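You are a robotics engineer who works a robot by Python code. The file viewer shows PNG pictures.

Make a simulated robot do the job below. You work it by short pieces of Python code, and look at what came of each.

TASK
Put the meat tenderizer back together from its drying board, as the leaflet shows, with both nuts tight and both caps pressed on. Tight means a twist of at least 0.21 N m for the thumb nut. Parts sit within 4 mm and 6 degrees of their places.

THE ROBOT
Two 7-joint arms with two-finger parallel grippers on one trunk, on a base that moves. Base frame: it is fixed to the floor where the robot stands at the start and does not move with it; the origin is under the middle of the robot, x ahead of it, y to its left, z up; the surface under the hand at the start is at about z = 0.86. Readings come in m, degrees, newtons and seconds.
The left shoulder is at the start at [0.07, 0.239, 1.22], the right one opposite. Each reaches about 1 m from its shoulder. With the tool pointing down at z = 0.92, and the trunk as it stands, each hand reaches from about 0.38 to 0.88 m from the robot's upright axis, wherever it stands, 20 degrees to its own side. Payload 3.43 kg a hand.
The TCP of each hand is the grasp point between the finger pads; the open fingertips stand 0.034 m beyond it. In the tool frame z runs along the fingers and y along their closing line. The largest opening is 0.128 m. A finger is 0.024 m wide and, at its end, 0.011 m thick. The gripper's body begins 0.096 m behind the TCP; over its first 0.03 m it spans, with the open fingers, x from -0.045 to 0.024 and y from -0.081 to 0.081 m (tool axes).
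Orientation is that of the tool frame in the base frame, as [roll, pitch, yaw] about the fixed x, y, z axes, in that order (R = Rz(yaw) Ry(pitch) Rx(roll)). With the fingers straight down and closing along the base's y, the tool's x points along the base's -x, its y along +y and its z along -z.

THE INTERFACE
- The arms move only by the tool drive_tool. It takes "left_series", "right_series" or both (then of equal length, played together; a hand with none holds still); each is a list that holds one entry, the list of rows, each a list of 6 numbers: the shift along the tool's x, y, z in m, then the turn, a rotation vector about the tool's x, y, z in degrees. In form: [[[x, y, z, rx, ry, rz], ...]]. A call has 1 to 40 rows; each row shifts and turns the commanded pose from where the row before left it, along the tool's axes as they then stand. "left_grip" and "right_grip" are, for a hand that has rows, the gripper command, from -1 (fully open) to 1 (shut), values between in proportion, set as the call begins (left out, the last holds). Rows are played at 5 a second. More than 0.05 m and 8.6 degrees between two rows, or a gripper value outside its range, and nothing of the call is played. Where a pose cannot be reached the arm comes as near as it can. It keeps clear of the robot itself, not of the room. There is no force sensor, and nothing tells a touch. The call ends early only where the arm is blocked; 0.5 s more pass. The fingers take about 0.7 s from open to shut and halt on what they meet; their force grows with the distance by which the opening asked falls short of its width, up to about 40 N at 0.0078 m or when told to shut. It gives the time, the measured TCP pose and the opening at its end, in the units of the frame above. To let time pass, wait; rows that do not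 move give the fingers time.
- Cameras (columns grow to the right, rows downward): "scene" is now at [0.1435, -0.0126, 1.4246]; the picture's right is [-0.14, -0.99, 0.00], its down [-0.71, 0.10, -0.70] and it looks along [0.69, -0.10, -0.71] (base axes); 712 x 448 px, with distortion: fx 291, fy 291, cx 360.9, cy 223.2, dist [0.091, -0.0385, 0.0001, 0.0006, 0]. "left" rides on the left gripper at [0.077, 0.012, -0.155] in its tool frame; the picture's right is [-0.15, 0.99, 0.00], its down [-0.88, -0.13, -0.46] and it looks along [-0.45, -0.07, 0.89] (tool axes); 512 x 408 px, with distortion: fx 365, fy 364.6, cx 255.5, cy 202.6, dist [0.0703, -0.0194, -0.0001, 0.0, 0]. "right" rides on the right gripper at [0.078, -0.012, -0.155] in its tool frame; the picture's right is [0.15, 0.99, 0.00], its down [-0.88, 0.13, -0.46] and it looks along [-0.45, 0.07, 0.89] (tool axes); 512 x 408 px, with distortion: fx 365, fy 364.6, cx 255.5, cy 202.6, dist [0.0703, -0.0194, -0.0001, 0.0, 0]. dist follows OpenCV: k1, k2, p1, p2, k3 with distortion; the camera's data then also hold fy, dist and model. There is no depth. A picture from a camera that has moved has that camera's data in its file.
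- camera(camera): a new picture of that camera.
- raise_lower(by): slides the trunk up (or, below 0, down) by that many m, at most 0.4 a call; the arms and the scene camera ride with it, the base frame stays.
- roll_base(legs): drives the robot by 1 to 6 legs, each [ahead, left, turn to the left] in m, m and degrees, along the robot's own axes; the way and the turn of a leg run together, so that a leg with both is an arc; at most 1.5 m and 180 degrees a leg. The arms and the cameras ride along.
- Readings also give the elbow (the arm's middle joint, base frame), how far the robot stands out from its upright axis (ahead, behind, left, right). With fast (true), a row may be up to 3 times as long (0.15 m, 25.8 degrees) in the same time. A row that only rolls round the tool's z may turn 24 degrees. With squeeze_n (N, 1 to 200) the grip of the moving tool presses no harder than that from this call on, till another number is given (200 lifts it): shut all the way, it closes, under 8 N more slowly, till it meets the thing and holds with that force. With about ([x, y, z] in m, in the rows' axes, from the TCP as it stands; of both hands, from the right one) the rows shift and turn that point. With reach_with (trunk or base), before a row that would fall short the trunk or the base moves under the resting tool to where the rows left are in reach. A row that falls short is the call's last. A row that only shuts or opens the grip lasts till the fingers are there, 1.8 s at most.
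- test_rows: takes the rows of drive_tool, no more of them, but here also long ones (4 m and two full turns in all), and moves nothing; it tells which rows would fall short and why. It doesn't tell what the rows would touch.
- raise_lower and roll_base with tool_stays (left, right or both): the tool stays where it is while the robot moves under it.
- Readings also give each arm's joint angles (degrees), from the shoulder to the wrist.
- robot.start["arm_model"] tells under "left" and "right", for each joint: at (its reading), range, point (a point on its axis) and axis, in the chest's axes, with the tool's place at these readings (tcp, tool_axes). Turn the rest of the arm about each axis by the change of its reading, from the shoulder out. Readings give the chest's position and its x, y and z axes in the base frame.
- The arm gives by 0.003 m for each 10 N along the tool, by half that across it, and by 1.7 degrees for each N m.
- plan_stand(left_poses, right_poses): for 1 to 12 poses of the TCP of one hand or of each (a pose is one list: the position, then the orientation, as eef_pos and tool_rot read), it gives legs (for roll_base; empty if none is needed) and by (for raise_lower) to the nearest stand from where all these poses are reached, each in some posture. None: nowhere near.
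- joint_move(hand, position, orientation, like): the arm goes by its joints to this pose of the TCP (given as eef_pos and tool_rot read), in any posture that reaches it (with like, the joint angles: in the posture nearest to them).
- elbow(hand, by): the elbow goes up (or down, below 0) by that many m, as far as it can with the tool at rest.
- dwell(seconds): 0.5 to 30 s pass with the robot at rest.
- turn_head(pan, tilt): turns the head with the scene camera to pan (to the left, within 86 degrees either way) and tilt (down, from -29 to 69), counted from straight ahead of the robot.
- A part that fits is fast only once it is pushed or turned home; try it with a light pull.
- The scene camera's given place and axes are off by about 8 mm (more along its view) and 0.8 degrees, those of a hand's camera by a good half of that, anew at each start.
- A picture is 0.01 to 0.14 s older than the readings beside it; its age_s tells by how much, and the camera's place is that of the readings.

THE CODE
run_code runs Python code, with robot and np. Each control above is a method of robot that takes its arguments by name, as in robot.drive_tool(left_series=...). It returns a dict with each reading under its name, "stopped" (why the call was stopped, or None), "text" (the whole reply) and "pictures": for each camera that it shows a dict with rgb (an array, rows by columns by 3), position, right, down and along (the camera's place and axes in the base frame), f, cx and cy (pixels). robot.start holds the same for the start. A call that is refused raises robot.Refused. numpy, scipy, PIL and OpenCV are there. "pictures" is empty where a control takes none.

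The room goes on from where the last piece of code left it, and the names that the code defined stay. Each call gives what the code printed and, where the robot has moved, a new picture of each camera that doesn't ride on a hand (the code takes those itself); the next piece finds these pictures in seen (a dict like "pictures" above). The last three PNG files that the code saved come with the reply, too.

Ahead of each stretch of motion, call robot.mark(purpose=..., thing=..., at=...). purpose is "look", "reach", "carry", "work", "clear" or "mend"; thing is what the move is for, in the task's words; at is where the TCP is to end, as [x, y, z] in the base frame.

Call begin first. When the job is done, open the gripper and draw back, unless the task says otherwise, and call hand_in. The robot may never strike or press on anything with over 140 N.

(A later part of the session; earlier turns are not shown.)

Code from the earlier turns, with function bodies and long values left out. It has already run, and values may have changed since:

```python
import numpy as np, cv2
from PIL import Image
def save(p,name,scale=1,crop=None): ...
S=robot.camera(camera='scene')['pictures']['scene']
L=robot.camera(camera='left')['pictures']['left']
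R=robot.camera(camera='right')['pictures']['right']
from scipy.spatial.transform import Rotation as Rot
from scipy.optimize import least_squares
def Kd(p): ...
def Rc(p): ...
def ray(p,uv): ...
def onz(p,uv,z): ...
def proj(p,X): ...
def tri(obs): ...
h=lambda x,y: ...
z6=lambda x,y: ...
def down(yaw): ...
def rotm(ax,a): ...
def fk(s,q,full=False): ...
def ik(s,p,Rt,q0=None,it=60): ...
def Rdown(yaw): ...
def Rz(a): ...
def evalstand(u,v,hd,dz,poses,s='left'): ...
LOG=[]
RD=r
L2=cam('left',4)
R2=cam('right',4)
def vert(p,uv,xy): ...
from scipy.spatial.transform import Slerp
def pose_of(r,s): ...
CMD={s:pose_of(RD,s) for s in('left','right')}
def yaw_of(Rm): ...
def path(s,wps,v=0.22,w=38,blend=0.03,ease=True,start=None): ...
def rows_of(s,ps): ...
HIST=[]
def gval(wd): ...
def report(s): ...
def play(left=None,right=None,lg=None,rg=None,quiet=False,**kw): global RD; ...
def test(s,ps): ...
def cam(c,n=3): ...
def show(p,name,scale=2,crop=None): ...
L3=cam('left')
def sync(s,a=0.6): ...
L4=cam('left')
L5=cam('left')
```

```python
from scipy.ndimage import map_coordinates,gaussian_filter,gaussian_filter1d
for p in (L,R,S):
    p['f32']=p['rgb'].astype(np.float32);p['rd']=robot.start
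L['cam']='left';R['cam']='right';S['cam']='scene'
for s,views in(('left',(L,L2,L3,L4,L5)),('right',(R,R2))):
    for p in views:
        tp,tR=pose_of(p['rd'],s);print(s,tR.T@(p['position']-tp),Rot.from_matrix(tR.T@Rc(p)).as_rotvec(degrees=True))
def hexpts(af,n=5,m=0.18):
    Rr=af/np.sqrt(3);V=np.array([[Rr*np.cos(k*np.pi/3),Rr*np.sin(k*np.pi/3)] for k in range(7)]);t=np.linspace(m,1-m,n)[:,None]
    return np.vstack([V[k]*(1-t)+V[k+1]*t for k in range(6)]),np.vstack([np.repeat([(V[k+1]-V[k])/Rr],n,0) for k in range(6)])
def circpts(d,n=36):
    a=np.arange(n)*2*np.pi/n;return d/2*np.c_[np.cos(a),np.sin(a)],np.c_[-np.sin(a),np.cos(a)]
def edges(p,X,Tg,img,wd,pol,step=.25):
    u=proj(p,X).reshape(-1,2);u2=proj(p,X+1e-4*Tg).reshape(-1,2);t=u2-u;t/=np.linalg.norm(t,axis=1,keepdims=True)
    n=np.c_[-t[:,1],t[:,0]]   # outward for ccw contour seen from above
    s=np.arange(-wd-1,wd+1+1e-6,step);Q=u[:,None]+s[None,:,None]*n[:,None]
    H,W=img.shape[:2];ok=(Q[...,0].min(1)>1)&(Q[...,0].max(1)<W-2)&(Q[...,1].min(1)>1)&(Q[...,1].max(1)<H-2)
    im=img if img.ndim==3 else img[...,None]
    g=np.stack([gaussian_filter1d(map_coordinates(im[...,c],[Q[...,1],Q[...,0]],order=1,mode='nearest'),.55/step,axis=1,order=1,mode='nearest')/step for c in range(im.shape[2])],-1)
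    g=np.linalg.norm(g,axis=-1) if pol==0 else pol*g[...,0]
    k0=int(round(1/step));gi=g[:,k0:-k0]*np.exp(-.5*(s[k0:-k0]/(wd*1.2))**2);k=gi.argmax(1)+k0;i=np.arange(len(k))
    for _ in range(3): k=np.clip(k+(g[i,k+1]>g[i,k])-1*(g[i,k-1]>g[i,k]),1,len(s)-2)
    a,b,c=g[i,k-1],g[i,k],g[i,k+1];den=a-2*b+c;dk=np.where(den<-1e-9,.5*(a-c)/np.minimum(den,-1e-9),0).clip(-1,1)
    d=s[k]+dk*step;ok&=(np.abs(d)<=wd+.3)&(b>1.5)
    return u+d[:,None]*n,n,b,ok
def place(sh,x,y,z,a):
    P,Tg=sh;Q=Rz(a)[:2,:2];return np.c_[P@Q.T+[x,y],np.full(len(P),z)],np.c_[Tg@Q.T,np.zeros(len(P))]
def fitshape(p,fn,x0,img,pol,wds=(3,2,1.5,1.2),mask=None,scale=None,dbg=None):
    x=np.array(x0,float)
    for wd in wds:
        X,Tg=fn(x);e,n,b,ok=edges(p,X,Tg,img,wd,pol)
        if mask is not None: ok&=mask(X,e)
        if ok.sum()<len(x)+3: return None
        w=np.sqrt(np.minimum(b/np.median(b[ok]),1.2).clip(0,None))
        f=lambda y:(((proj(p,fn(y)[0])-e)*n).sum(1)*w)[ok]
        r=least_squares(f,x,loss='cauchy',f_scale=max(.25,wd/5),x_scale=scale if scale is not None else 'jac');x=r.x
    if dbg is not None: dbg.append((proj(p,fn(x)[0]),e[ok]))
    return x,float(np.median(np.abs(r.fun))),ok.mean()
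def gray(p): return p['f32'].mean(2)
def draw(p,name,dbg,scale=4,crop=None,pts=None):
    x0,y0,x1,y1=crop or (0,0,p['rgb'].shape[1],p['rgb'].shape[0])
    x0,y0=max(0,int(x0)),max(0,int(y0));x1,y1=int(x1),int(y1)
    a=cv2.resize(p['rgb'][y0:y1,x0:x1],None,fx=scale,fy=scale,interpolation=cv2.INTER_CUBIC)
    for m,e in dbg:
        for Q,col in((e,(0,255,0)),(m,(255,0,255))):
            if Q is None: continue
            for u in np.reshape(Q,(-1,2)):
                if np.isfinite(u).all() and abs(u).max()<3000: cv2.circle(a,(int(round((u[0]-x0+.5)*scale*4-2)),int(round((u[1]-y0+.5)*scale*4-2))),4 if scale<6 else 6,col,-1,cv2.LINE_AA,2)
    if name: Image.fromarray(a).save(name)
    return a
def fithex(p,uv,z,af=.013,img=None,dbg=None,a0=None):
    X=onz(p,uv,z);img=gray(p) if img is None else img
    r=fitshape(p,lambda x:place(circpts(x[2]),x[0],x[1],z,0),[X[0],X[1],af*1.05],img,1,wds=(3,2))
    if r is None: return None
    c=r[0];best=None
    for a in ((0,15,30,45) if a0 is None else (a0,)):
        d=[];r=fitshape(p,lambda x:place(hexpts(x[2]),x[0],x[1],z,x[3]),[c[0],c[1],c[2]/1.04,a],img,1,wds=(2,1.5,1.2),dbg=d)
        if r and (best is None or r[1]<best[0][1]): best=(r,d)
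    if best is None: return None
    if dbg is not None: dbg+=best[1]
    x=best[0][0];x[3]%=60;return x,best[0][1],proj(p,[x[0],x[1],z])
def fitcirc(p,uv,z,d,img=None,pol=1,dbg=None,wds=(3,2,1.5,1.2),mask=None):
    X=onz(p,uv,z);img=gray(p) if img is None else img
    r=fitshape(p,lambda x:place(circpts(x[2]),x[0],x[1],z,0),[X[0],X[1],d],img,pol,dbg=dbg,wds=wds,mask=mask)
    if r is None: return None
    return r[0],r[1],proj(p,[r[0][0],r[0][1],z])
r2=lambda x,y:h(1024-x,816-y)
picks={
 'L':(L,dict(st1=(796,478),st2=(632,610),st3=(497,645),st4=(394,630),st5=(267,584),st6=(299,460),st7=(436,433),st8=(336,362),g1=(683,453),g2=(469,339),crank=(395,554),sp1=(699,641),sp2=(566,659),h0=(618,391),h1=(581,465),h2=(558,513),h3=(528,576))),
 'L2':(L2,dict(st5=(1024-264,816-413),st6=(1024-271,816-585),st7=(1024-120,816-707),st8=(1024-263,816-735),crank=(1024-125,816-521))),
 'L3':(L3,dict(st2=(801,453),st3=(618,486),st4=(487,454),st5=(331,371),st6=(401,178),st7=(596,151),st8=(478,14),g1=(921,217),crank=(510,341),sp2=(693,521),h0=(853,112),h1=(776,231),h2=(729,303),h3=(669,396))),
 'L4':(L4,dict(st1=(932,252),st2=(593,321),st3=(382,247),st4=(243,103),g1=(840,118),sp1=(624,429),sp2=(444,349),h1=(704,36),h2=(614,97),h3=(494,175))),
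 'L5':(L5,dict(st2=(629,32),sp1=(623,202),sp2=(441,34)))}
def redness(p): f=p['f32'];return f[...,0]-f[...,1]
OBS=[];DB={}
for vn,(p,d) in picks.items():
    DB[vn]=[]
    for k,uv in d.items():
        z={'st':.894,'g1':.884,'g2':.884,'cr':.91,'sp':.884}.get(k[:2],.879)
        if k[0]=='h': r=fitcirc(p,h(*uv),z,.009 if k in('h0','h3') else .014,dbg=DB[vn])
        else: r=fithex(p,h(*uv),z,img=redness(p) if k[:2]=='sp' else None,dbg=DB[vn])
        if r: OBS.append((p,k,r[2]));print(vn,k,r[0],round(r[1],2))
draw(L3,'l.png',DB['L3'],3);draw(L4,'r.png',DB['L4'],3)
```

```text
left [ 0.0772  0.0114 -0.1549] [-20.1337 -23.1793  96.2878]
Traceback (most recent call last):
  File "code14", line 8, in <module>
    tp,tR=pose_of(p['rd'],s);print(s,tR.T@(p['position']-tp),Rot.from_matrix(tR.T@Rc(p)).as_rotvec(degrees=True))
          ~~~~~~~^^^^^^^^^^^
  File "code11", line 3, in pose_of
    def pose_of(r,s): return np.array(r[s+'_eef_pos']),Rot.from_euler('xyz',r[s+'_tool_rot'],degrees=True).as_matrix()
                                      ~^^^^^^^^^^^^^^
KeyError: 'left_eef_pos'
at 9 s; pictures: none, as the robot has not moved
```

```python
for p in (L3,L4,L5):
    tp,tR=pose_of(p['rd'],'left');print(tR.T@(p['position']-tp),Rot.from_matrix(tR.T@Rc(p)).as_rotvec(degrees=True))
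tp,tR=pose_of(robot.start,'right');print(tR.T@(R['position']-tp),Rot.from_matrix(tR.T@Rc(R)).as_rotvec(degrees=True))
_Rcache={}
def Rc(p):
    k=(tuple(p['right']),tuple(p['along']))
    if k not in _Rcache:
        M=np.array([p['right'],p['down'],p['along']],float).T;u,s,vt=np.linalg.svd(M);_Rcache[k]=u@vt
    return _Rcache[k]
def Rz(a):
    a=np.radians(a);c,s=np.cos(a),np.sin(a);return np.array([[c,-s,0],[s,c,0],[0,0,1.]])
def hexpts(af,n=5,m=0.18):
    Rr=af/np.sqrt(3);V=np.array([[Rr*np.cos(k*np.pi/3),Rr*np.sin(k*np.pi/3)] for k in range(7)]);t=np.linspace(m,1-m,n)[:,None]
    return np.vstack([V[k]*(1-t)+V[k+1]*t for k in range(6)]),np.vstack([np.repeat([(V[k+1]-V[k])/Rr],n,0) for k in range(6)])
def circpts(d,n=36):
    a=np.arange(n)*2*np.pi/n;return d/2*np.c_[np.cos(a),np.sin(a)],np.c_[-np.sin(a),np.cos(a)]
def edges(p,X,Tg,img,wd,pol,step=.25):
    u=proj(p,X).reshape(-1,2);u2=proj(p,X+1e-4*Tg).reshape(-1,2);t=u2-u;t/=np.linalg.norm(t,axis=1,keepdims=True)
    n=np.c_[-t[:,1],t[:,0]]   # outward for ccw contour seen from above
    s=np.arange(-wd-1,wd+1+1e-6,step);Q=u[:,None]+s[None,:,None]*n[:,None]
    H,W=img.shape[:2];ok=(Q[...,0].min(1)>1)&(Q[...,0].max(1)<W-2)&(Q[...,1].min(1)>1)&(Q[...,1].max(1)<H-2)
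    im=img if img.ndim==3 else img[...,None]
    g=np.stack([gaussian_filter1d(map_coordinates(im[...,c],[Q[...,1],Q[...,0]],order=1,mode='nearest'),.55/step,axis=1,order=1,mode='nearest')/step for c in range(im.shape[2])],-1)
    g=np.linalg.norm(g,axis=-1) if pol==0 else pol*g[...,0]
    k0=int(round(1/step));gi=g[:,k0:-k0]*np.exp(-.5*(s[k0:-k0]/(wd*1.2))**2);k=gi.argmax(1)+k0;i=np.arange(len(k))
    for _ in range(3): k=np.clip(k+1*(g[i,k+1]>g[i,k])-1*(g[i,k-1]>g[i,k]),1,len(s)-2)
    a,b,c=g[i,k-1],g[i,k],g[i,k+1];den=a-2*b+c;dk=np.where(den<-1e-9,.5*(a-c)/np.minimum(den,-1e-9),0).clip(-1,1)
    d=s[k]+dk*step;ok&=(np.abs(d)<=wd+.3)&(b>1.5)
    return u+d[:,None]*n,n,b,ok
def place(sh,x,y,z,a):
    P,Tg=sh;Q=Rz(a)[:2,:2];return np.c_[P@Q.T+[x,y],np.full(len(P),z)],np.c_[Tg@Q.T,np.zeros(len(P))]
def fitshape(p,fn,x0,img,pol,wds=(3,2,1.5,1.2),mask=None,scale=None,dbg=None):
    x=np.array(x0,float)
    for wd in wds:
        X,Tg=fn(x);e,n,b,ok=edges(p,X,Tg,img,wd,pol)
        if mask is not None: ok&=mask(X,e)
        if ok.sum()<len(x)+3: return None
        w=np.sqrt(np.minimum(b/np.median(b[ok]),1.2).clip(0,None))
        f=lambda y:(((proj(p,fn(y)[0])-e)*n).sum(1)*w)[ok]
        r=least_squares(f,x,loss='cauchy',f_scale=max(.25,wd/5),x_scale=scale if scale is not None else 'jac');x=r.x
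    if dbg is not None: dbg.append((proj(p,fn(x)[0]),e[ok]))
    return x,float(np.median(np.abs(r.fun))),ok.mean()
def gray(p): return p['f32'].mean(2)
def draw(p,name,dbg,scale=4,crop=None,pts=None):
    x0,y0,x1,y1=crop or (0,0,p['rgb'].shape[1],p['rgb'].shape[0])
    x0,y0=max(0,int(x0)),max(0,int(y0));x1,y1=int(x1),int(y1)
    a=cv2.resize(p['rgb'][y0:y1,x0:x1],None,fx=scale,fy=scale,interpolation=cv2.INTER_CUBIC)
    for m,e in dbg:
        for Q,col in((e,(0,255,0)),(m,(255,0,255))):
            if Q is None: continue
            for u in np.reshape(Q,(-1,2)):
                if np.isfinite(u).all() and abs(u).max()<3000: cv2.circle(a,(int(round((u[0]-x0+.5)*scale*4-2)),int(round((u[1]-y0+.5)*scale*4-2))),4 if scale<6 else 6,col,-1,cv2.LINE_AA,2)
    if name: Image.fromarray(a).save(name)
    return a
def fithex(p,uv,z,af=.013,img=None,dbg=None,a0=None):
    X=onz(p,uv,z);img=gray(p) if img is None else img
    r=fitshape(p,lambda x:place(circpts(x[2]),x[0],x[1],z,0),[X[0],X[1],af*1.05],img,1,wds=(3,2))
    if r is None: return None
    c=r[0];best=None
    for a in ((0,15,30,45) if a0 is None else (a0,)):
        d=[];r=fitshape(p,lambda x:place(hexpts(x[2]),x[0],x[1],z,x[3]),[c[0],c[1],c[2]/1.04,a],img,1,wds=(2,1.5,1.2),dbg=d)
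        if r and (best is None or r[1]<best[0][1]): best=(r,d)
    if best is None: return None
    if dbg is not None: dbg+=best[1]
    x=best[0][0];x[3]%=60;return x,best[0][1],proj(p,[x[0],x[1],z])
def fitcirc(p,uv,z,d,img=None,pol=1,dbg=None,wds=(3,2,1.5,1.2),mask=None):
    X=onz(p,uv,z);img=gray(p) if img is None else img
    r=fitshape(p,lambda x:place(circpts(x[2]),x[0],x[1],z,0),[X[0],X[1],d],img,pol,dbg=dbg,wds=wds,mask=mask)
    if r is None: return None
    return r[0],r[1],proj(p,[r[0][0],r[0][1],z])
picks={
 'L':(L,dict(st1=(796,478),st2=(632,610),st3=(497,645),st4=(394,630),st5=(267,584),st6=(299,460),st7=(436,433),st8=(336,362),g1=(683,453),g2=(469,339),crank=(395,554),sp1=(699,641),sp2=(566,659),h0=(618,391),h1=(581,465),h2=(558,513),h3=(528,576))),
 'L2':(L2,dict(st5=(1024-264,816-413),st6=(1024-271,816-585),st7=(1024-120,816-707),st8=(1024-263,816-735),crank=(1024-125,816-521))),
 'L3':(L3,dict(st2=(801,453),st3=(618,486),st4=(487,454),st5=(331,371),st6=(401,178),st7=(596,151),st8=(478,14),g1=(921,217),crank=(510,341),sp2=(693,521),h0=(853,112),h1=(776,231),h2=(729,303),h3=(669,396))),
 'L4':(L4,dict(st1=(932,252),st2=(593,321),st3=(382,247),st4=(243,103),g1=(840,118),sp1=(624,429),sp2=(444,349),h1=(704,36),h2=(614,97),h3=(494,175))),
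 'L5':(L5,dict(st2=(629,32),sp1=(623,202),sp2=(441,34)))}
def redness(p): f=p['f32'];return f[...,0]-f[...,1]
OBS=[];DB={}
for vn,(p,d) in picks.items():
    DB[vn]=[]
    for k,uv in d.items():
        z={'st':.894,'g1':.884,'g2':.884,'cr':.91,'sp':.884}.get(k[:2],.879)
        if k[0]=='h': r=fitcirc(p,h(*uv),z,.009 if k in('h0','h3') else .014,dbg=DB[vn])
        else: r=fithex(p,h(*uv),z,img=redness(p) if k[:2]=='sp' else None,dbg=DB[vn])
        if r: OBS.append((p,k,r[2]));print(vn,k,r[0],round(r[1],2))
draw(L3,'l.png',DB['L3'],3);draw(L4,'r.png',DB['L4'],3)
```

```text
[ 0.0783  0.0133 -0.1567] [-19.8784 -23.2299  96.3524]
[ 0.0784  0.0108 -0.1556] [-20.1901 -23.3363  96.4306]
[ 0.0755  0.0099 -0.1545] [-19.9915 -23.2823  96.371 ]
[ 0.0768 -0.0107 -0.1565] [-22.2799 -19.4968  79.8513]
L st1 [ 0.7406  0.3239  0.0124 33.1133] 0.04
L st2 [ 0.8518  0.1978  0.0121 32.8761] 0.06
L st3 [ 0.8709  0.0851  0.0122 54.3039] 0.06
L st4 [ 0.8418  0.004   0.0122 44.6267] 0.06
L st5 [ 0.7796 -0.0835  0.0125 25.6201] 0.07
L st6 [ 0.6726 -0.028   0.0123 34.7795] 0.05
L st7 [ 0.6655  0.0725  0.0121 58.7688] 0.05
L st8 [ 0.6021  0.0175  0.0122 38.0541] 0.08
L g1 [ 0.7136  0.2472  0.0123 10.8879] 0.04
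L g2 [ 0.6019  0.1075  0.0122 27.9583] 0.07
L crank [ 0.7544  0.0267  0.0118 31.4068] 0.07
L sp1 [ 0.9005  0.2522  0.0108 41.7876] 0.03
L sp2 [ 0.9076  0.1382  0.0107 12.7277] 0.06
L h0 [0.6584 0.2045 0.0093] 0.07
L h1 [0.7169 0.1725 0.0148] 0.06
L h2 [0.7571 0.1504 0.0148] 0.05
L h3 [0.8154 0.1183 0.0089] 0.05
L2 st5 [ 0.7774 -0.0789  0.0123 33.7018] 0.06
L2 st6 [ 0.671  -0.0237  0.0124 34.2168] 0.11
L2 st7 [ 0.6642  0.0765  0.0124 59.5689] 0.09
L2 st8 [ 0.601   0.0216  0.0125 32.8528] 0.06
L2 crank [ 0.755   0.0236  0.012  31.1103] 0.05
L3 st2 [ 0.8483  0.202   0.0124 32.3234] 0.03
L3 st3 [ 0.8671  0.0893  0.0124 57.0457] 0.07
L3 st4 [ 0.8381  0.0079  0.0123 49.9574] 0.04
L3 st5 [ 0.7757 -0.0798  0.0125 33.1012] 0.05
L3 st6 [ 0.6688 -0.0243  0.0124 38.3419] 0.06
L3 st7 [ 0.6617  0.0765  0.0125 59.8702] 0.09
L3 st8 [ 0.5981  0.0213  0.0126 35.7403] 0.09
L3 g1 [ 0.7101  0.2511  0.0126 11.8887] 0.06
L3 crank [ 0.7559  0.0267  0.012  31.0185] 0.06
L3 sp2 [ 0.9047  0.1418  0.0119 59.5308] 0.05
L3 h0 [0.6545 0.2089 0.0098] 0.08
L3 h1 [0.7129 0.1767 0.0152] 0.07
L3 h2 [0.7531 0.1547 0.0151] 0.07
L3 h3 [0.8116 0.1224 0.0095] 0.05
L4 st1 [ 0.7363  0.3268  0.0127 33.1933] 0.05
L4 st2 [ 0.8477  0.2003  0.0125 31.1402] 0.06
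L4 st3 [ 0.8663  0.0873  0.0126 57.2014] 0.1
L4 st4 [ 0.837   0.0059  0.0126 51.0142] 0.06
L4 g1 [ 0.7093  0.2498  0.0127 12.7804] 0.05
L4 sp1 [ 0.8979  0.2546  0.0122 31.2246] 0.06
L4 sp2 [0.9045 0.1403 0.012  4.9989] 0.07
L4 h1 [0.7119 0.175  0.0154] 0.05
L4 h2 [0.7521 0.1529 0.0155] 0.06
L4 h3 [0.8107 0.1207 0.0099] 0.07
L5 st2 [ 0.8465  0.1997  0.0126 31.2313] 0.06
L5 sp1 [ 0.897   0.2538  0.0121 32.9261] 0.08
L5 sp2 [0.9038 0.1401 0.0124 0.2361] 0.07
at 9 s; pictures: l.png, r.png
```

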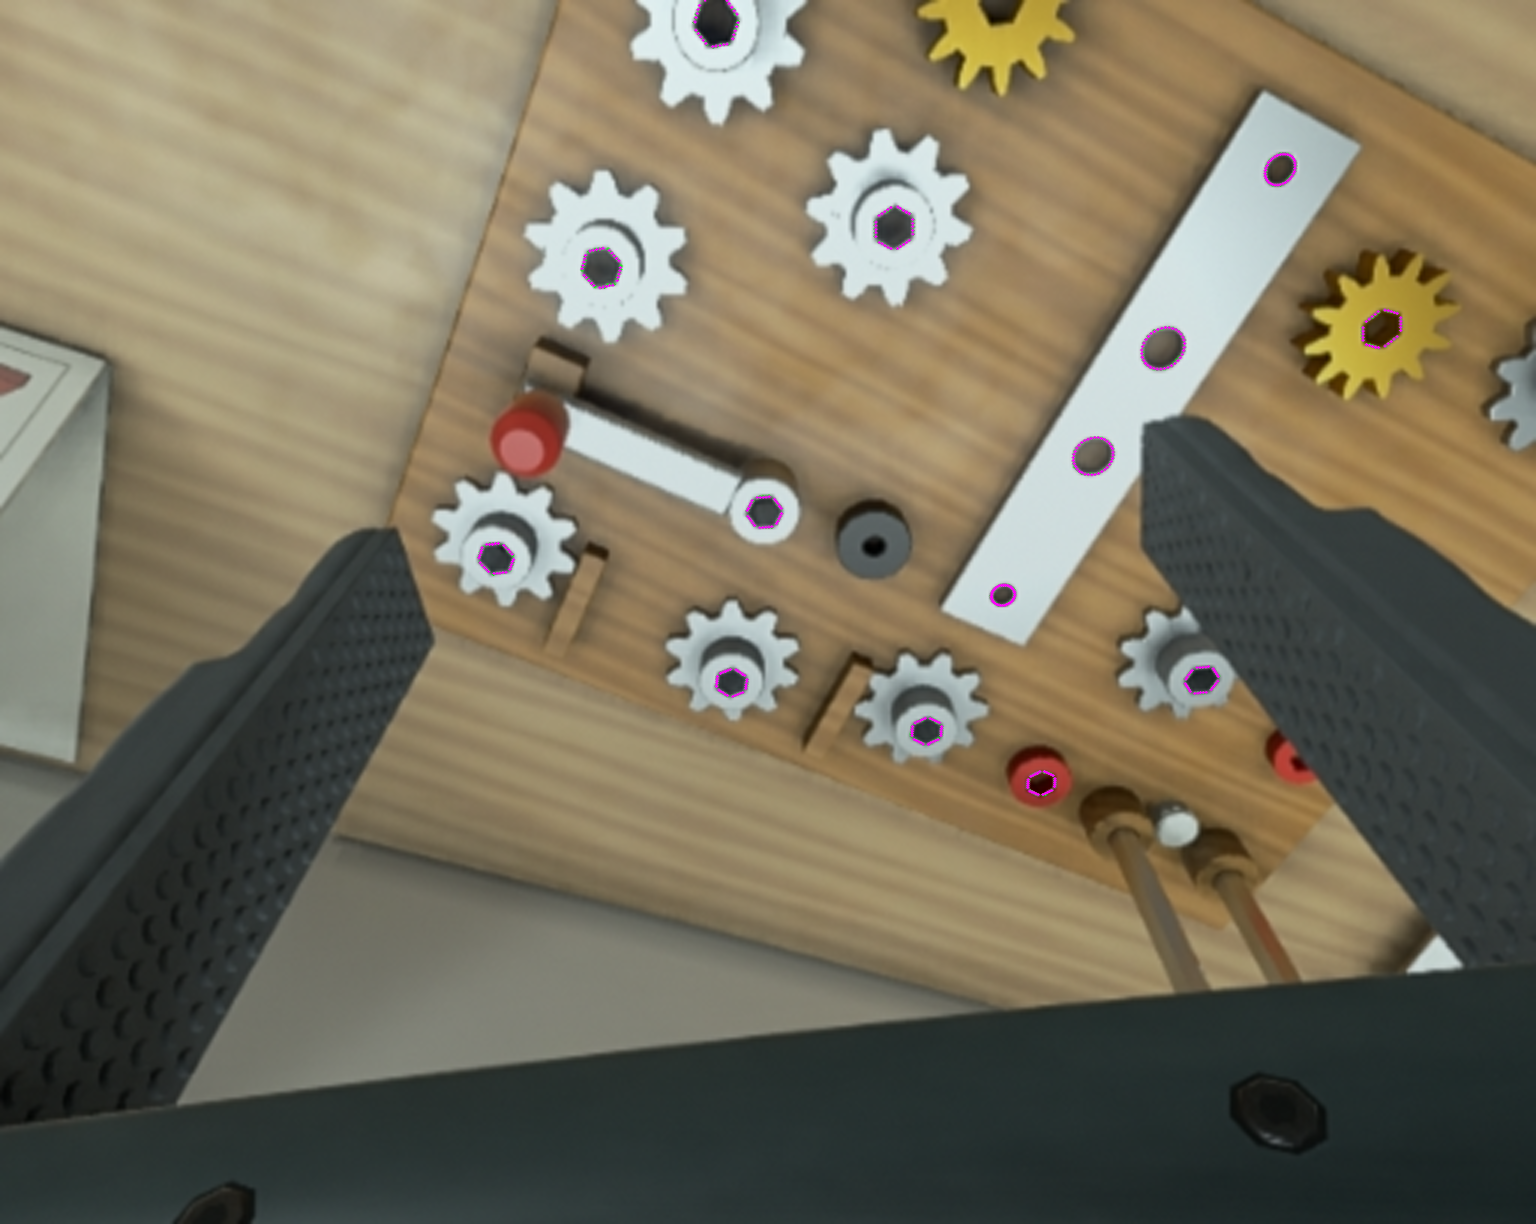

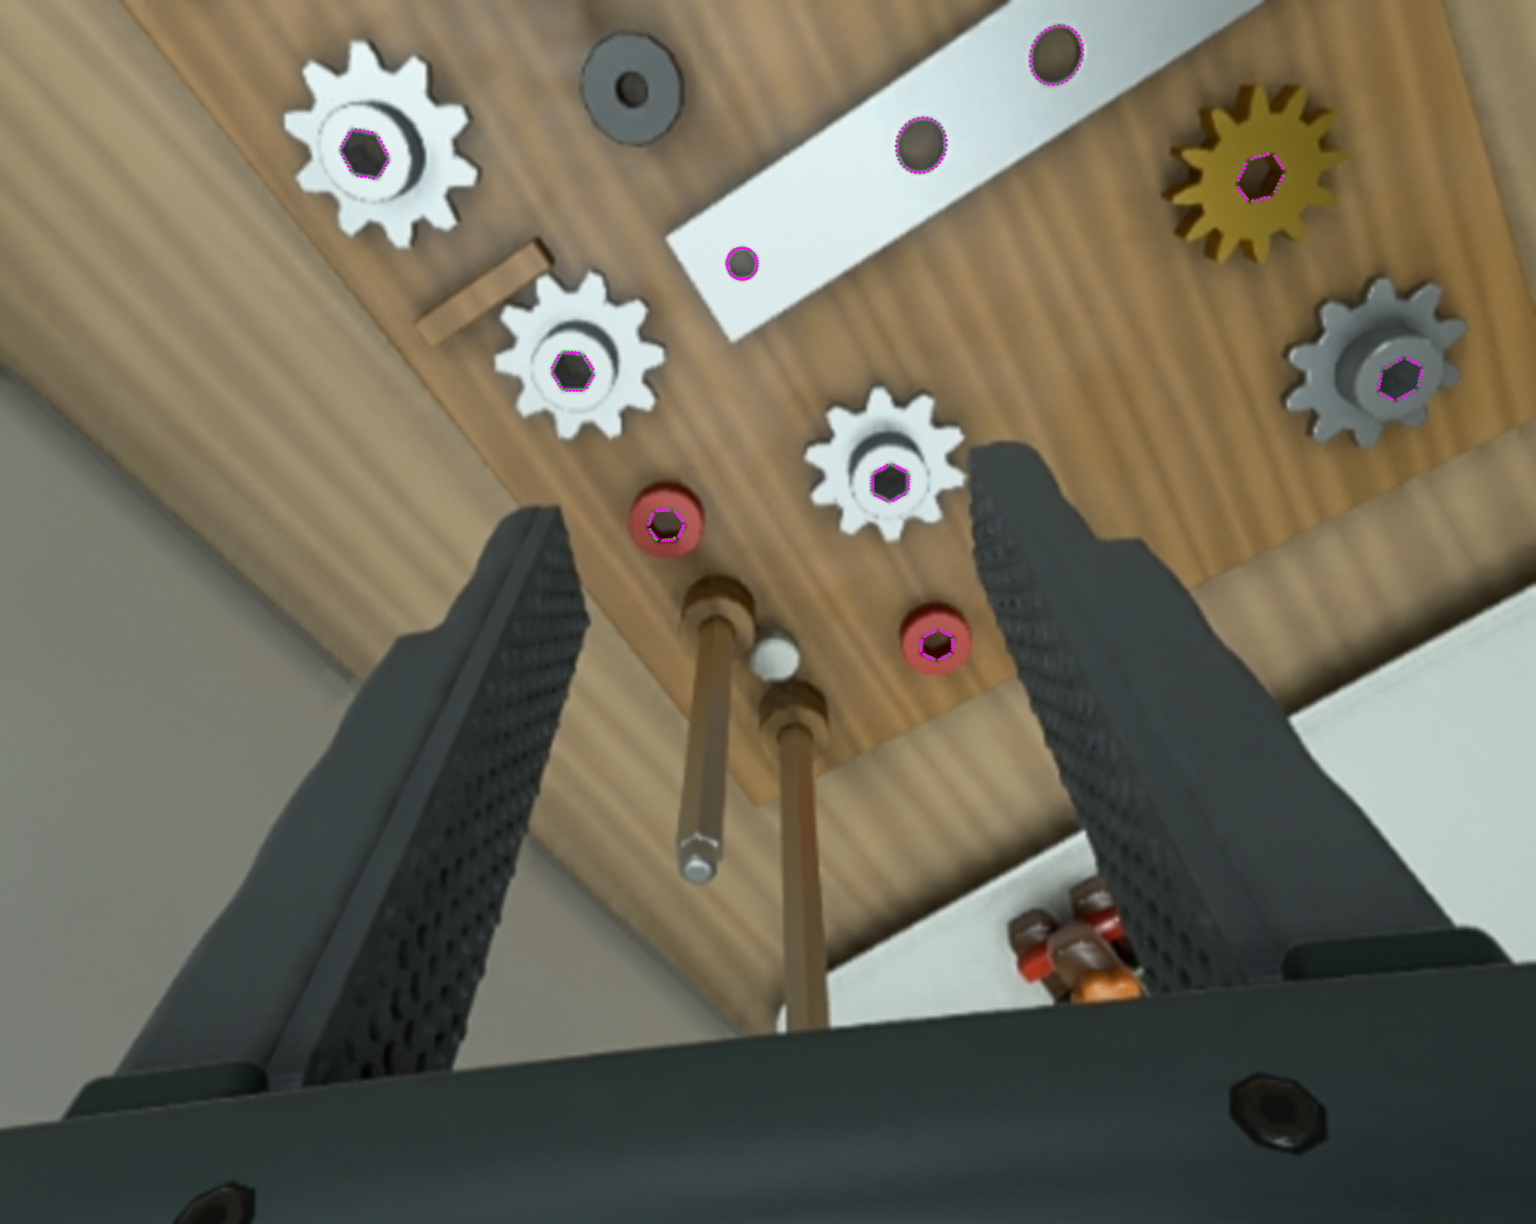

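```python
L5b=cam('left');print(L5['position'],L5b['position'],L5['along'],L5b['along'],cv2.phaseCorrelate(gray(L5)[:140,150:400],gray(L5b)[:140,150:400]))
def rv(v): return Rot.from_rotvec(v).as_matrix()
def withpose(p,pos,Rm):
    q=dict(p);q['position']=np.array(pos);q['right'],q['down'],q['along']=Rm.T;return q
def proj_(p,pos,Rm,X):
    c=(np.reshape(X,(-1,3))-pos)@Rm;x=c[:,0]/c[:,2];y=c[:,1]/c[:,2];k1,k2,p1,p2,k3=p['dist'];r2=x*x+y*y;g=1+k1*r2+k2*r2*r2
    return np.c_[p['f']*(x*g+2*p1*x*y+p2*(r2+2*x*x))+p['cx'],p['fy']*(y*g+p1*(r2+2*y*y)+2*p2*x*y)+p['cy']]
MNOM={'left':(np.array([.0773,.0117,-.1552]),None)}
MNOM['left']=(MNOM['left'][0],Rot.from_rotvec([-20.05,-23.25,96.36],degrees=True).as_matrix())
def bundle(OBS,zgrp={},sp=.0008,sr=.12,spx=.15,extra=None):
    views=[];names=[]
    for p,k,uv in OBS:
        if not any(p is v for v in views): views.append(p)
        if k not in names: names.append(k)
    X0=[]
    for k in names:
        o=[(p,uv) for p,kk,uv in OBS if kk==k]
        X0.append(tri(o)[0] if len(o)>1 else onz(o[0][0],o[0][1],.89))
    nv=len(views);idx=[([names.index(k) for p,k,uv in OBS if p is v],np.array([uv for p,k,uv in OBS if p is v])) for v in views]
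    def poses(x):
        out=[]
        for i,v in enumerate(views):
            d=x[6+6*i:12+6*i];Rm=Rc(v);pos=v['position'];piv=pos+Rm[:,2]*.174
            Q=rv(d[3:]);pos=piv+Q@(pos-piv)+d[:3];Rm=Q@Rm
            out.append((pos+Rm@x[:3],Rm@rv(x[3:6])))
        return out
    def f(x):
        X=x[6+6*nv:].reshape(-1,3);r=[x[:3]/.004,x[3:6]/np.radians(.5)]
        for i,(pos,Rm) in enumerate(poses(x)):
            d=x[6+6*i:12+6*i];r+=[d[:3]/sp,d[3:]/np.radians(sr)]
            e=((proj_(views[i],pos,Rm,X[idx[i][0]])-idx[i][1])/spx).ravel();r.append(np.sign(e)*np.sqrt(8*np.log1p(e*e/8)+1e-12))
        for g,ks in zgrp.items():
            zz=np.array([X[names.index(k),2] for k in ks if k in names]);r.append((zz-zz.mean())/.0001)
        if extra: r.append(extra(x,dict(zip(names,X))))
        return np.concatenate(r)
    s=least_squares(f,np.r_[np.zeros(6+6*nv),np.ravel(X0)],x_scale=1e-3,method='lm');x=s.x
    C=np.linalg.inv(s.jac.T@s.jac);sd=np.sqrt(np.diag(C))
    print('mount mm',x[:3]*1e3,'+-',sd[:3]*1e3,'deg',np.degrees(x[3:6]),'+-',np.degrees(sd[3:6]))
    X=x[6+6*nv:].reshape(-1,3);P=poses(x)
    for i,v in enumerate(views):
        d=x[6+6*i:12+6*i];e=proj_(v,*P[i],X[idx[i][0]])-idx[i][1];print(v.get('id'),(d[:3]*1e3).round(2),np.degrees(d[3:]).round(2),'rms',np.sqrt((e**2).mean()).round(2),'max',abs(e).max().round(2),names[idx[i][0][abs(e).max(1).argmax()]])
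    return x[:6],dict(zip(names,X)),[withpose(v,*P[i]) for i,v in enumerate(views)],dict(zip(names,sd[6+6*nv:].reshape(-1,3)))
ZG=dict(st=['st%d'%i for i in range(1,9)],g=['g1','g2'],sp=['sp1','sp2'],h=['h0','h1','h2','h3'])
mx,PT,VW,SD=bundle(OBS,ZG)
for k in PT: print(k,PT[k],SD[k]*1e3)
```

```text
[0.8824 0.1646 1.2565] [0.8824 0.1646 1.2565] [ 0.3241  0.3047 -0.8955] [ 0.3241  0.3047 -0.8955] ((-0.0011344549135969828, -0.002349308784559412), 0.9979785504870945)
mount mm [0.3343 1.012  0.7514] +- [1.4944 2.238  3.6218] deg [ 0.0696  0.2085 -0.0986] +- [0.1235 0.1257 0.1736]
None [-0.31  0.37 -0.01] [ 0.    0.03 -0.  ] rms 0.04 max 0.1 crank
4 [-0.3   0.31  0.33] [0.01 0.01 0.02] rms 0.05 max 0.09 st8
6 [ 0.94 -0.87 -0.57] [ 0.   -0.07 -0.02] rms 0.04 max 0.07 st3
7 [ 0.21  0.3  -0.37] [-0.04 -0.01  0.02] rms 0.04 max 0.1 sp1
8 [-0.54 -0.11  0.62] [ 0.01  0.05 -0.01] rms 0.05 max 0.09 sp1
st1 [0.7362 0.3243 0.9   ] [1.1019 1.1137 4.2191]
st2 [0.8459 0.2004 0.9   ] [1.4146 1.4298 4.2189]
st3 [0.8645 0.0894 0.9   ] [1.5961 1.675  4.2197]
st4 [0.8361 0.0095 0.9   ] [1.6603 1.8075 4.2195]
st5 [ 0.7749 -0.0768  0.9   ] [1.7463 1.9236 4.22  ]
st6 [ 0.6698 -0.0226  0.9   ] [1.4734 1.6264 4.2191]
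st7 [0.6627 0.0764 0.9   ] [1.2434 1.3925 4.2196]
st8 [0.6003 0.0219 0.9   ] [1.3181 1.4554 4.2186]
g1 [0.7099 0.2486 0.8899] [1.0686 1.1277 4.2454]
g2 [0.6    0.1106 0.8899] [1.1378 1.2276 4.2477]
crank [0.7608 0.0274 0.902 ] [1.5079 1.631  4.2593]
sp1 [0.8956 0.2544 0.8884] [1.5322 1.4901 4.2441]
sp2 [0.9026 0.1418 0.8884] [1.6337 1.652  4.2437]
h0 [0.6551 0.2064 0.8857] [1.0215 1.1286 4.2402]
h1 [0.7127 0.175  0.8857] [1.1453 1.2389 4.2399]
h2 [0.7523 0.1534 0.8857] [1.2472 1.3366 4.2399]
h3 [0.8098 0.122  0.8857] [1.4207 1.4984 4.24  ]
at 9 s; pictures: none, as the robot has not moved
```

```python
def tile(items,name,scale=10):
    ims=[draw(p,None,d,scale,c) for p,d,c in items];H=max(a.shape[0] for a in ims)
    Image.fromarray(np.hstack([np.pad(a,((0,H-a.shape[0]),(0,6),(0,0))) for a in ims])).save(name)
def toolcam(p,m=None):
    pos,Rm=MNOM['left'];m=mx if m is None else m
    return withpose(p,pos+Rm@m[:3],Rm@rv(m[3:]))
def fing(w): return [[x,s*w/2,z] for s in(-1,1) for x in(-.012,.012) for z in(.034,.024,.014,0)]
def gam(p,g=.6):
    q=dict(p);q['rgb']=(255*(p['f32']/255)**g).astype(np.uint8);return q
tile([(gam(L3),[(proj(toolcam(L3),fing(.1282)),None)],(95,160,165,250)),(gam(L3),[(proj(toolcam(L3),fing(.1282)),None)],(365,125,435,215))],'l.png')
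tile([(gam(L5),[(proj(toolcam(L3),fing(.0701)),None)],(145,160,215,250)),(gam(L5),[(proj(toolcam(L3),fing(.0701)),None)],(305,135,375,225))],'r.png')
```

```text
at 9 s; pictures: l.png, r.png
```

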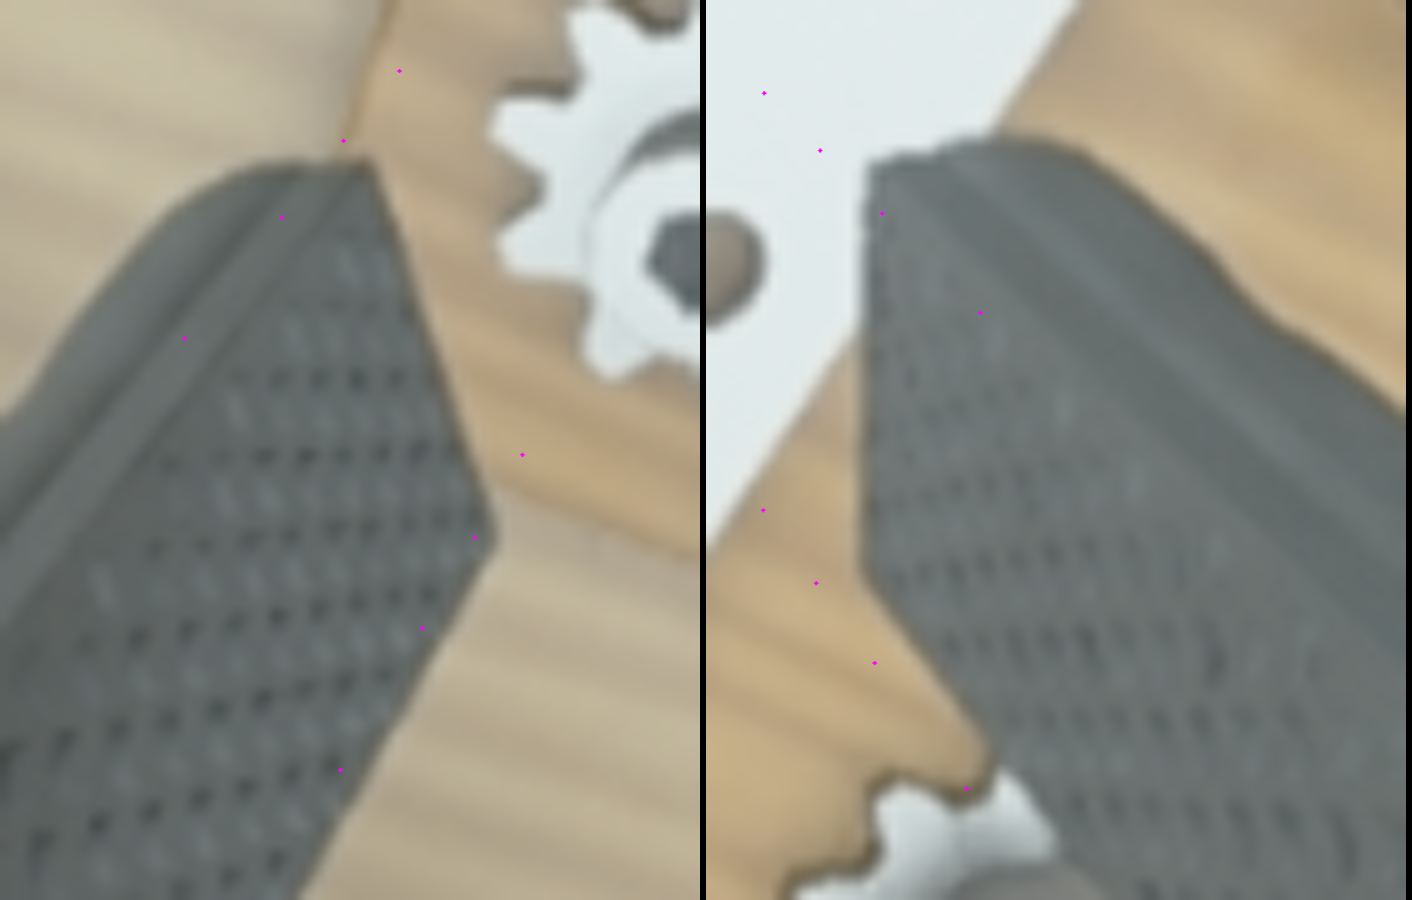

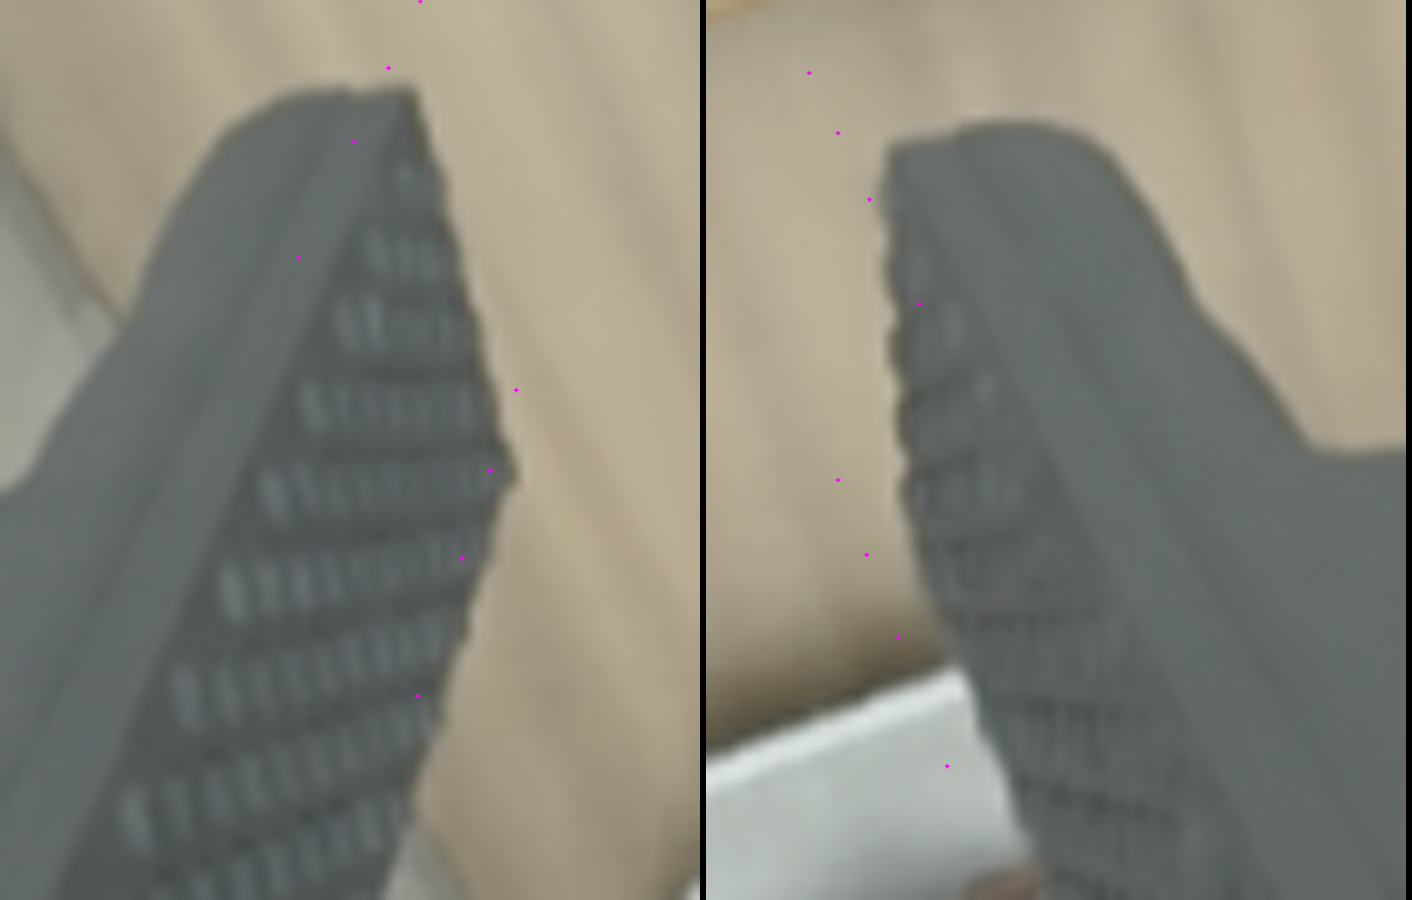

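```python
FO=[(.1282,-1,1,(131.7,175.4)),(.1282,-1,-1,(144.5,213.3)),(.1282,1,1,(380.7,140.7)),(.1282,1,-1,(379.9,181.7)),(.0701,-1,1,(186.0,168.3)),(.0701,-1,-1,(196.3,207.0)),(.0701,1,1,(322.7,149.2))]
def fres(m,hw=.012,dy=0):
    X=[[sx*hw,sy*(w/2+dy),.034] for w,sy,sx,uv in FO];pos,Rm=MNOM['left']
    return (proj_(L,pos+Rm@m[:3],Rm@rv(m[3:6]),X)-[o[3] for o in FO]).ravel()
s=least_squares(lambda y:fres(np.r_[y[:3],mx[3:]],y[3],y[4]),[0,0,0,.012,0],x_scale=1e-3);print(s.x*1e3,s.fun.round(1),MNOM['left'][1]@s.x[:3]*1e3)
hw_,dy_=s.x[3:]
mx,PT,VW,SD=bundle(OBS,ZG,extra=lambda x,P:fres(x,hw_,dy_)/.4)
print(fres(mx,hw_,dy_).round(1))
for k in PT: print(k,PT[k],SD[k]*1e3)
```

```text
[-1.5736 -3.8448  9.2354 11.5224  0.6239] [ 0.2 -0.2 -0.2 -0.1  0.1  0.3  0.2  0.8  0.2 -0.3 -0.5 -0.5 -0.1  0. ] [-0.5492 -1.6738  9.9724]
mount mm [-1.456  -3.9548  9.1811] +- [0.3783 0.381  0.2772] deg [0.0349 0.1676 0.0537] +- [0.1089 0.1017 0.068 ]
None [-0.27  0.93  0.09] [0.02 0.03 0.03] rms 0.04 max 0.1 crank
4 [-0.09  0.05  0.27] [-0.02 -0.01  0.01] rms 0.04 max 0.07 st8
6 [ 0.93 -0.82 -0.62] [-0.   -0.08 -0.01] rms 0.04 max 0.07 st6
7 [-0.02  0.2  -0.38] [-0.06 -0.01  0.03] rms 0.04 max 0.11 sp2
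8 [-0.54 -0.37  0.64] [-0.01  0.05 -0.01] rms 0.06 max 0.1 sp1
[ 0.3  0.1 -0.   0.1 -0.1 -0.   0.2  0.4  0.2 -0.1 -0.4 -0.4 -0.2 -0.1]
st1 [0.7369 0.3233 0.8893] [0.6535 0.7579 1.0493]
st2 [0.8467 0.1987 0.8893] [0.7598 0.6055 1.0484]
st3 [0.865  0.0874 0.8893] [0.8162 0.5576 1.0499]
st4 [0.8363 0.0073 0.8893] [0.7818 0.5954 1.0476]
st5 [ 0.7747 -0.079   0.8893] [0.7356 0.6686 1.05  ]
st6 [ 0.6694 -0.0244  0.8893] [0.5499 0.5542 1.0482]
st7 [0.6625 0.0748 0.8893] [0.5085 0.4775 1.0496]
st8 [0.5999 0.0204 0.8893] [0.5083 0.5087 1.0465]
g1 [0.7104 0.2474 0.8791] [0.5989 0.6175 1.1259]
g2 [0.5998 0.1092 0.8791] [0.5648 0.5348 1.1348]
crank [0.7608 0.0254 0.8913] [0.6983 0.5269 1.2006]
sp1 [0.8966 0.2528 0.8778] [0.872  0.7308 1.1374]
sp2 [0.9033 0.1399 0.8778] [0.8787 0.61   1.1348]
h0 [0.6553 0.2052 0.8749] [0.5463 0.5545 1.0909]
h1 [0.713  0.1736 0.8749] [0.5843 0.5238 1.0887]
h2 [0.7526 0.1518 0.8749] [0.6284 0.5188 1.0888]
h3 [0.8102 0.1202 0.8749] [0.7296 0.5333 1.0898]
at 9 s; pictures: none, as the robot has not moved
```

```python
def cc(p):
    Rm=Rc(p);return withpose(p,p['position']+Rm@mx[:3],Rm@rv(mx[3:]))
V0,V2,V3,V4,V5=VW
def rectify(p,c,z,half,res=.0001,ang=0):
    n=int(2*half/res)+1;g=np.linspace(-half,half,n);a,b=np.meshgrid(g,-g);Q=Rz(ang)[:2,:2]
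    XY=np.c_[a.ravel(),b.ravel()]@Q.T+c[:2];u=proj(p,np.c_[XY,np.full(len(XY),z)]).astype(np.float32)
    return cv2.remap(p['f32'],u[:,0].reshape(n,n),u[:,1].reshape(n,n),cv2.INTER_CUBIC)
def hp(a): g=a.mean(2);return gaussian_filter(g,1)-gaussian_filter(g,8)
def planez(pa,pb,c,zs,half=.02):
    sc=[np.corrcoef(hp(rectify(pa,c,z,half,.0005)).ravel(),hp(rectify(pb,c,z,half,.0005)).ravel())[0,1] for z in zs];i=int(np.argmax(sc));return round(zs[i],4),round(sc[i],2)
zs=np.arange(.85,.885,.00025)
for c in ([.80,.25],[.785,.21],[.66,.15]):
    print('board',c,planez(V0,V4,np.array(c),zs),planez(V0,V3,np.array(c),zs))
for c in ([.93,.04],[.95,.10]): print('table',planez(V3,V4,np.array(c),zs))
print('corner',tri([(V4,(200+425/8-.5,150+950/8-.5)),(V5,(170+393/7-.5,70+638/7-.5))]))
d=[];tb4=fitcirc(V4,(232.1,289.2),1.03,.0065,pol=-1,dbg=d,wds=(1.5,1.2));d5=[];tb5=fitcirc(V5,(217.5,94.9),1.03,.0065,pol=-1,dbg=d5,wds=(1.5,1.2));ta5=fitcirc(V5,(246,191.5),1.05,.0065,pol=-1,dbg=d5,wds=(1.5,1.2))
print(tb4,tb5,ta5);TB=tri([(V4,tb4[2]),(V5,tb5[2])]);print('tipB',TB)
print('sockA',tri([(V4,(200+519/8-.5,150+765/8-.5)),(V5,(170+557/7-.5,70+378/7-.5))]))
print('cap2',tri([(V4,(200+467/8-.5,150+558/8-.5)),(V5,(170+556/7-.5,70+157/7-.5))]))
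for z in(1.04,1.045,1.05): print(onz(V5,ta5[2],z))
tile([(V4,d,(215,265,250,300)),(V5,d5,(200,75,235,110)),(V5,d5,(228,170,263,205))],'l.png',14)
```

```text
board [0.8, 0.25] (np.float64(0.8672), np.float64(0.59)) (np.float64(0.885), np.float64(0.29))
board [0.785, 0.21] (np.float64(0.867), np.float64(0.98)) (np.float64(0.8732), np.float64(0.33))
numpy/lib/_function_base_impl.py:3065: RuntimeWarning: invalid value encountered in divide
  c /= stddev[:, None]
numpy/lib/_function_base_impl.py:3066: RuntimeWarning: invalid value encountered in divide
  c /= stddev[None, :]
board [0.66, 0.15] (np.float64(0.85), np.float64(nan)) (np.float64(0.8672), np.float64(0.97))
table (np.float64(0.8597), np.float64(0.85))
table (np.float64(0.8615), np.float64(0.1))
corner (array([1.0054, 0.235 , 0.8649]), [array([-0.3, -0. ]), array([0.4, 0.1])])
(array([0.9201, 0.1711, 0.0063]), 0.06245742554893726, array([232.1022, 289.5215])) (array([0.9262, 0.1743, 0.0059]), 0.15236354437848654, array([217.5871,  95.1334])) (array([0.9527, 0.2218, 0.0063]), 0.1362425501496944, array([245.9493, 191.5972]))
tipB (array([0.9282, 0.1748, 1.0195]), [array([ 0.1, -0. ]), array([-0.1, -0. ])])
sockA (array([0.9524, 0.2213, 0.8911]), [array([-0.3, -0. ]), array([0.3, 0.1])])
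cap2 (array([0.9328, 0.202 , 0.8773]), [array([0., 0.]), array([-0., -0.])])
[0.9562 0.2248 1.04  ]
[0.9544 0.2233 1.045 ]
[0.9527 0.2218 1.05  ]
at 9 s; pictures: l.png
```

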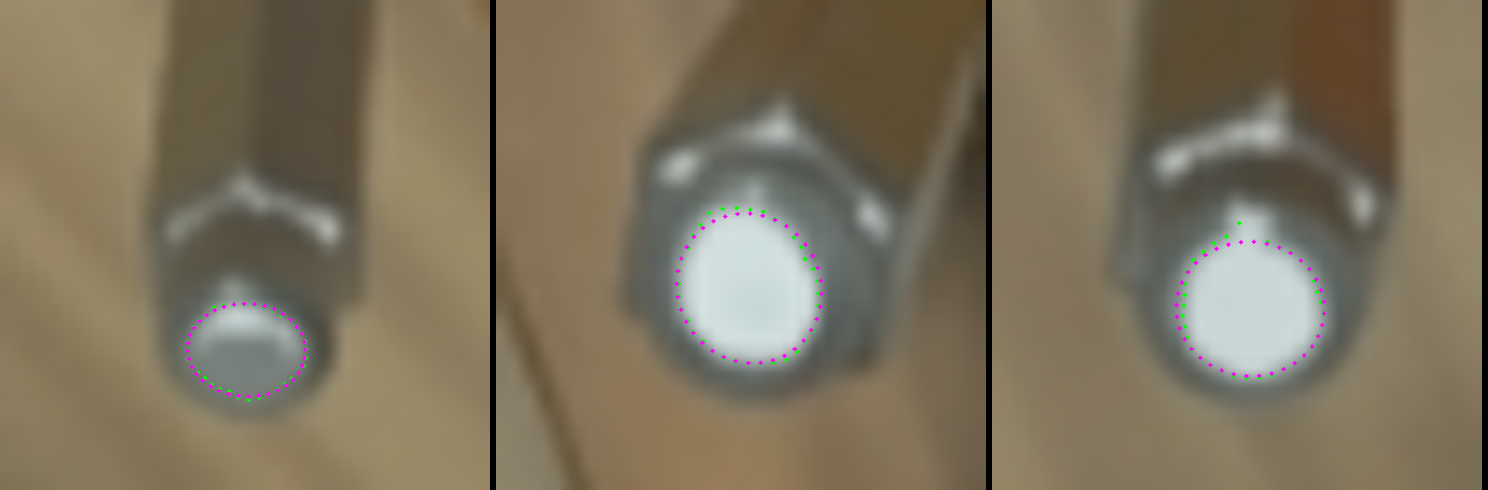

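```python
def hexedges(p,b,t,z0,z1,af,ang,zs):
    # returns list of (X,Tg,kind,k) for visible ridges
    b=np.r_[b,z0];t=np.r_[t,z1];ax=(t-b)/(z1-z0);Rr=af/np.sqrt(3);out=[]
    mid=b+ax*(np.mean(zs)-z0);d=(p['position']-mid);d=d-ax*d[2]
    vis=[(np.array([np.cos(np.radians(ang+60*k+30)),np.sin(np.radians(ang+60*k+30))])@d[:2]-af/2)/np.linalg.norm(d[:2]) for k in range(6)]
    for k in range(6):
        a,c=vis[k-1],vis[k]
        if a>0 or c>0: out.append((k,'sil' if min(a,c)<=0 else 'ridge',min(a,c)))
    return out
def ridge(b,t,z0,z1,af,ang,k,zs):
    b=np.r_[b,z0];t=np.r_[t,z1];ax=(t-b)/(z1-z0);a=np.radians(ang+60*k)
    X=b+np.outer(np.array(zs)-z0,ax)+af/np.sqrt(3)*np.array([np.cos(a),np.sin(a),0]);return X,np.repeat([ax],len(X),0)
def fitprism(views,x0,z0,z1,free,prior=None,wds=(3,2,1.5,1.2),dbg=None,minvis=.22):
    x=np.array(x0,float);free=list(free)
    for wd in wds:
        E=[]
        for vi,(p,zs) in enumerate(views):
            for k,kind,vv in hexedges(p,x[:2],x[2:4],z0,z1,x[4],x[5],zs):
                if kind=='ridge' and vv<minvis: continue
                X,Tg=ridge(x[:2],x[2:4],z0,z1,x[4],x[5],k,zs);e,n,b,ok=edges(p,X,Tg,p['f32'],wd,0);E.append((vi,p,zs,k,e,n,ok&(b>2.5)))
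        def f(y):
            xx=x.copy();xx[free]=y;r=[(((proj(p,ridge(xx[:2],xx[2:4],z0,z1,xx[4],xx[5],k,zs)[0])-e)*n).sum(1))[ok] for vi,p,zs,k,e,n,ok in E]
            if prior: r.append(prior(xx))
            return np.concatenate(r)
        s=least_squares(f,x[free],loss='cauchy',f_scale=max(.25,wd/4),x_scale=np.array([1e-3]*5+[5])[free]);x[free]=s.x
    if dbg is not None:
        for vi,p,zs,k,e,n,ok in E: dbg.setdefault(vi,[]).append((proj(p,ridge(x[:2],x[2:4],z0,z1,x[4],x[5],k,zs)[0]),e[ok]))
    return x,np.median(abs(s.fun))
dA={};xA,e=fitprism([(V5,np.linspace(.91,1.015,22)),(V4,np.linspace(.90,.99,20)),(V3,np.linspace(.90,.935,10))],[.9535,.222,.9555,.2243,.012,60],.89,1.041,range(6),dbg=dA);print(xA,e)
dB={};xB,e=fitprism([(V5,np.linspace(.91,.99,18)),(V4,np.linspace(.90,.99,20)),(V3,np.linspace(.90,.96,12))],[.927,.174,.9282,.1748,.012,35],.89,1.0195,range(6),dbg=dB);print(xB,e)
tile([(V5,dA[0]+dB[0],(200,40,280,210)),(V4,dA[1]+dB[1],(215,180,295,350)),(V3,dA[2]+dB[2],(350,250,440,340))],'l.png',6)
```

```text
[ 0.9541  0.2227  0.954   0.2229  0.0116 29.7939] 0.14231722733526134
[ 0.9274  0.1741  0.9273  0.1746  0.0118 33.2859] 0.1609555983111951
at 9 s; pictures: l.png
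```

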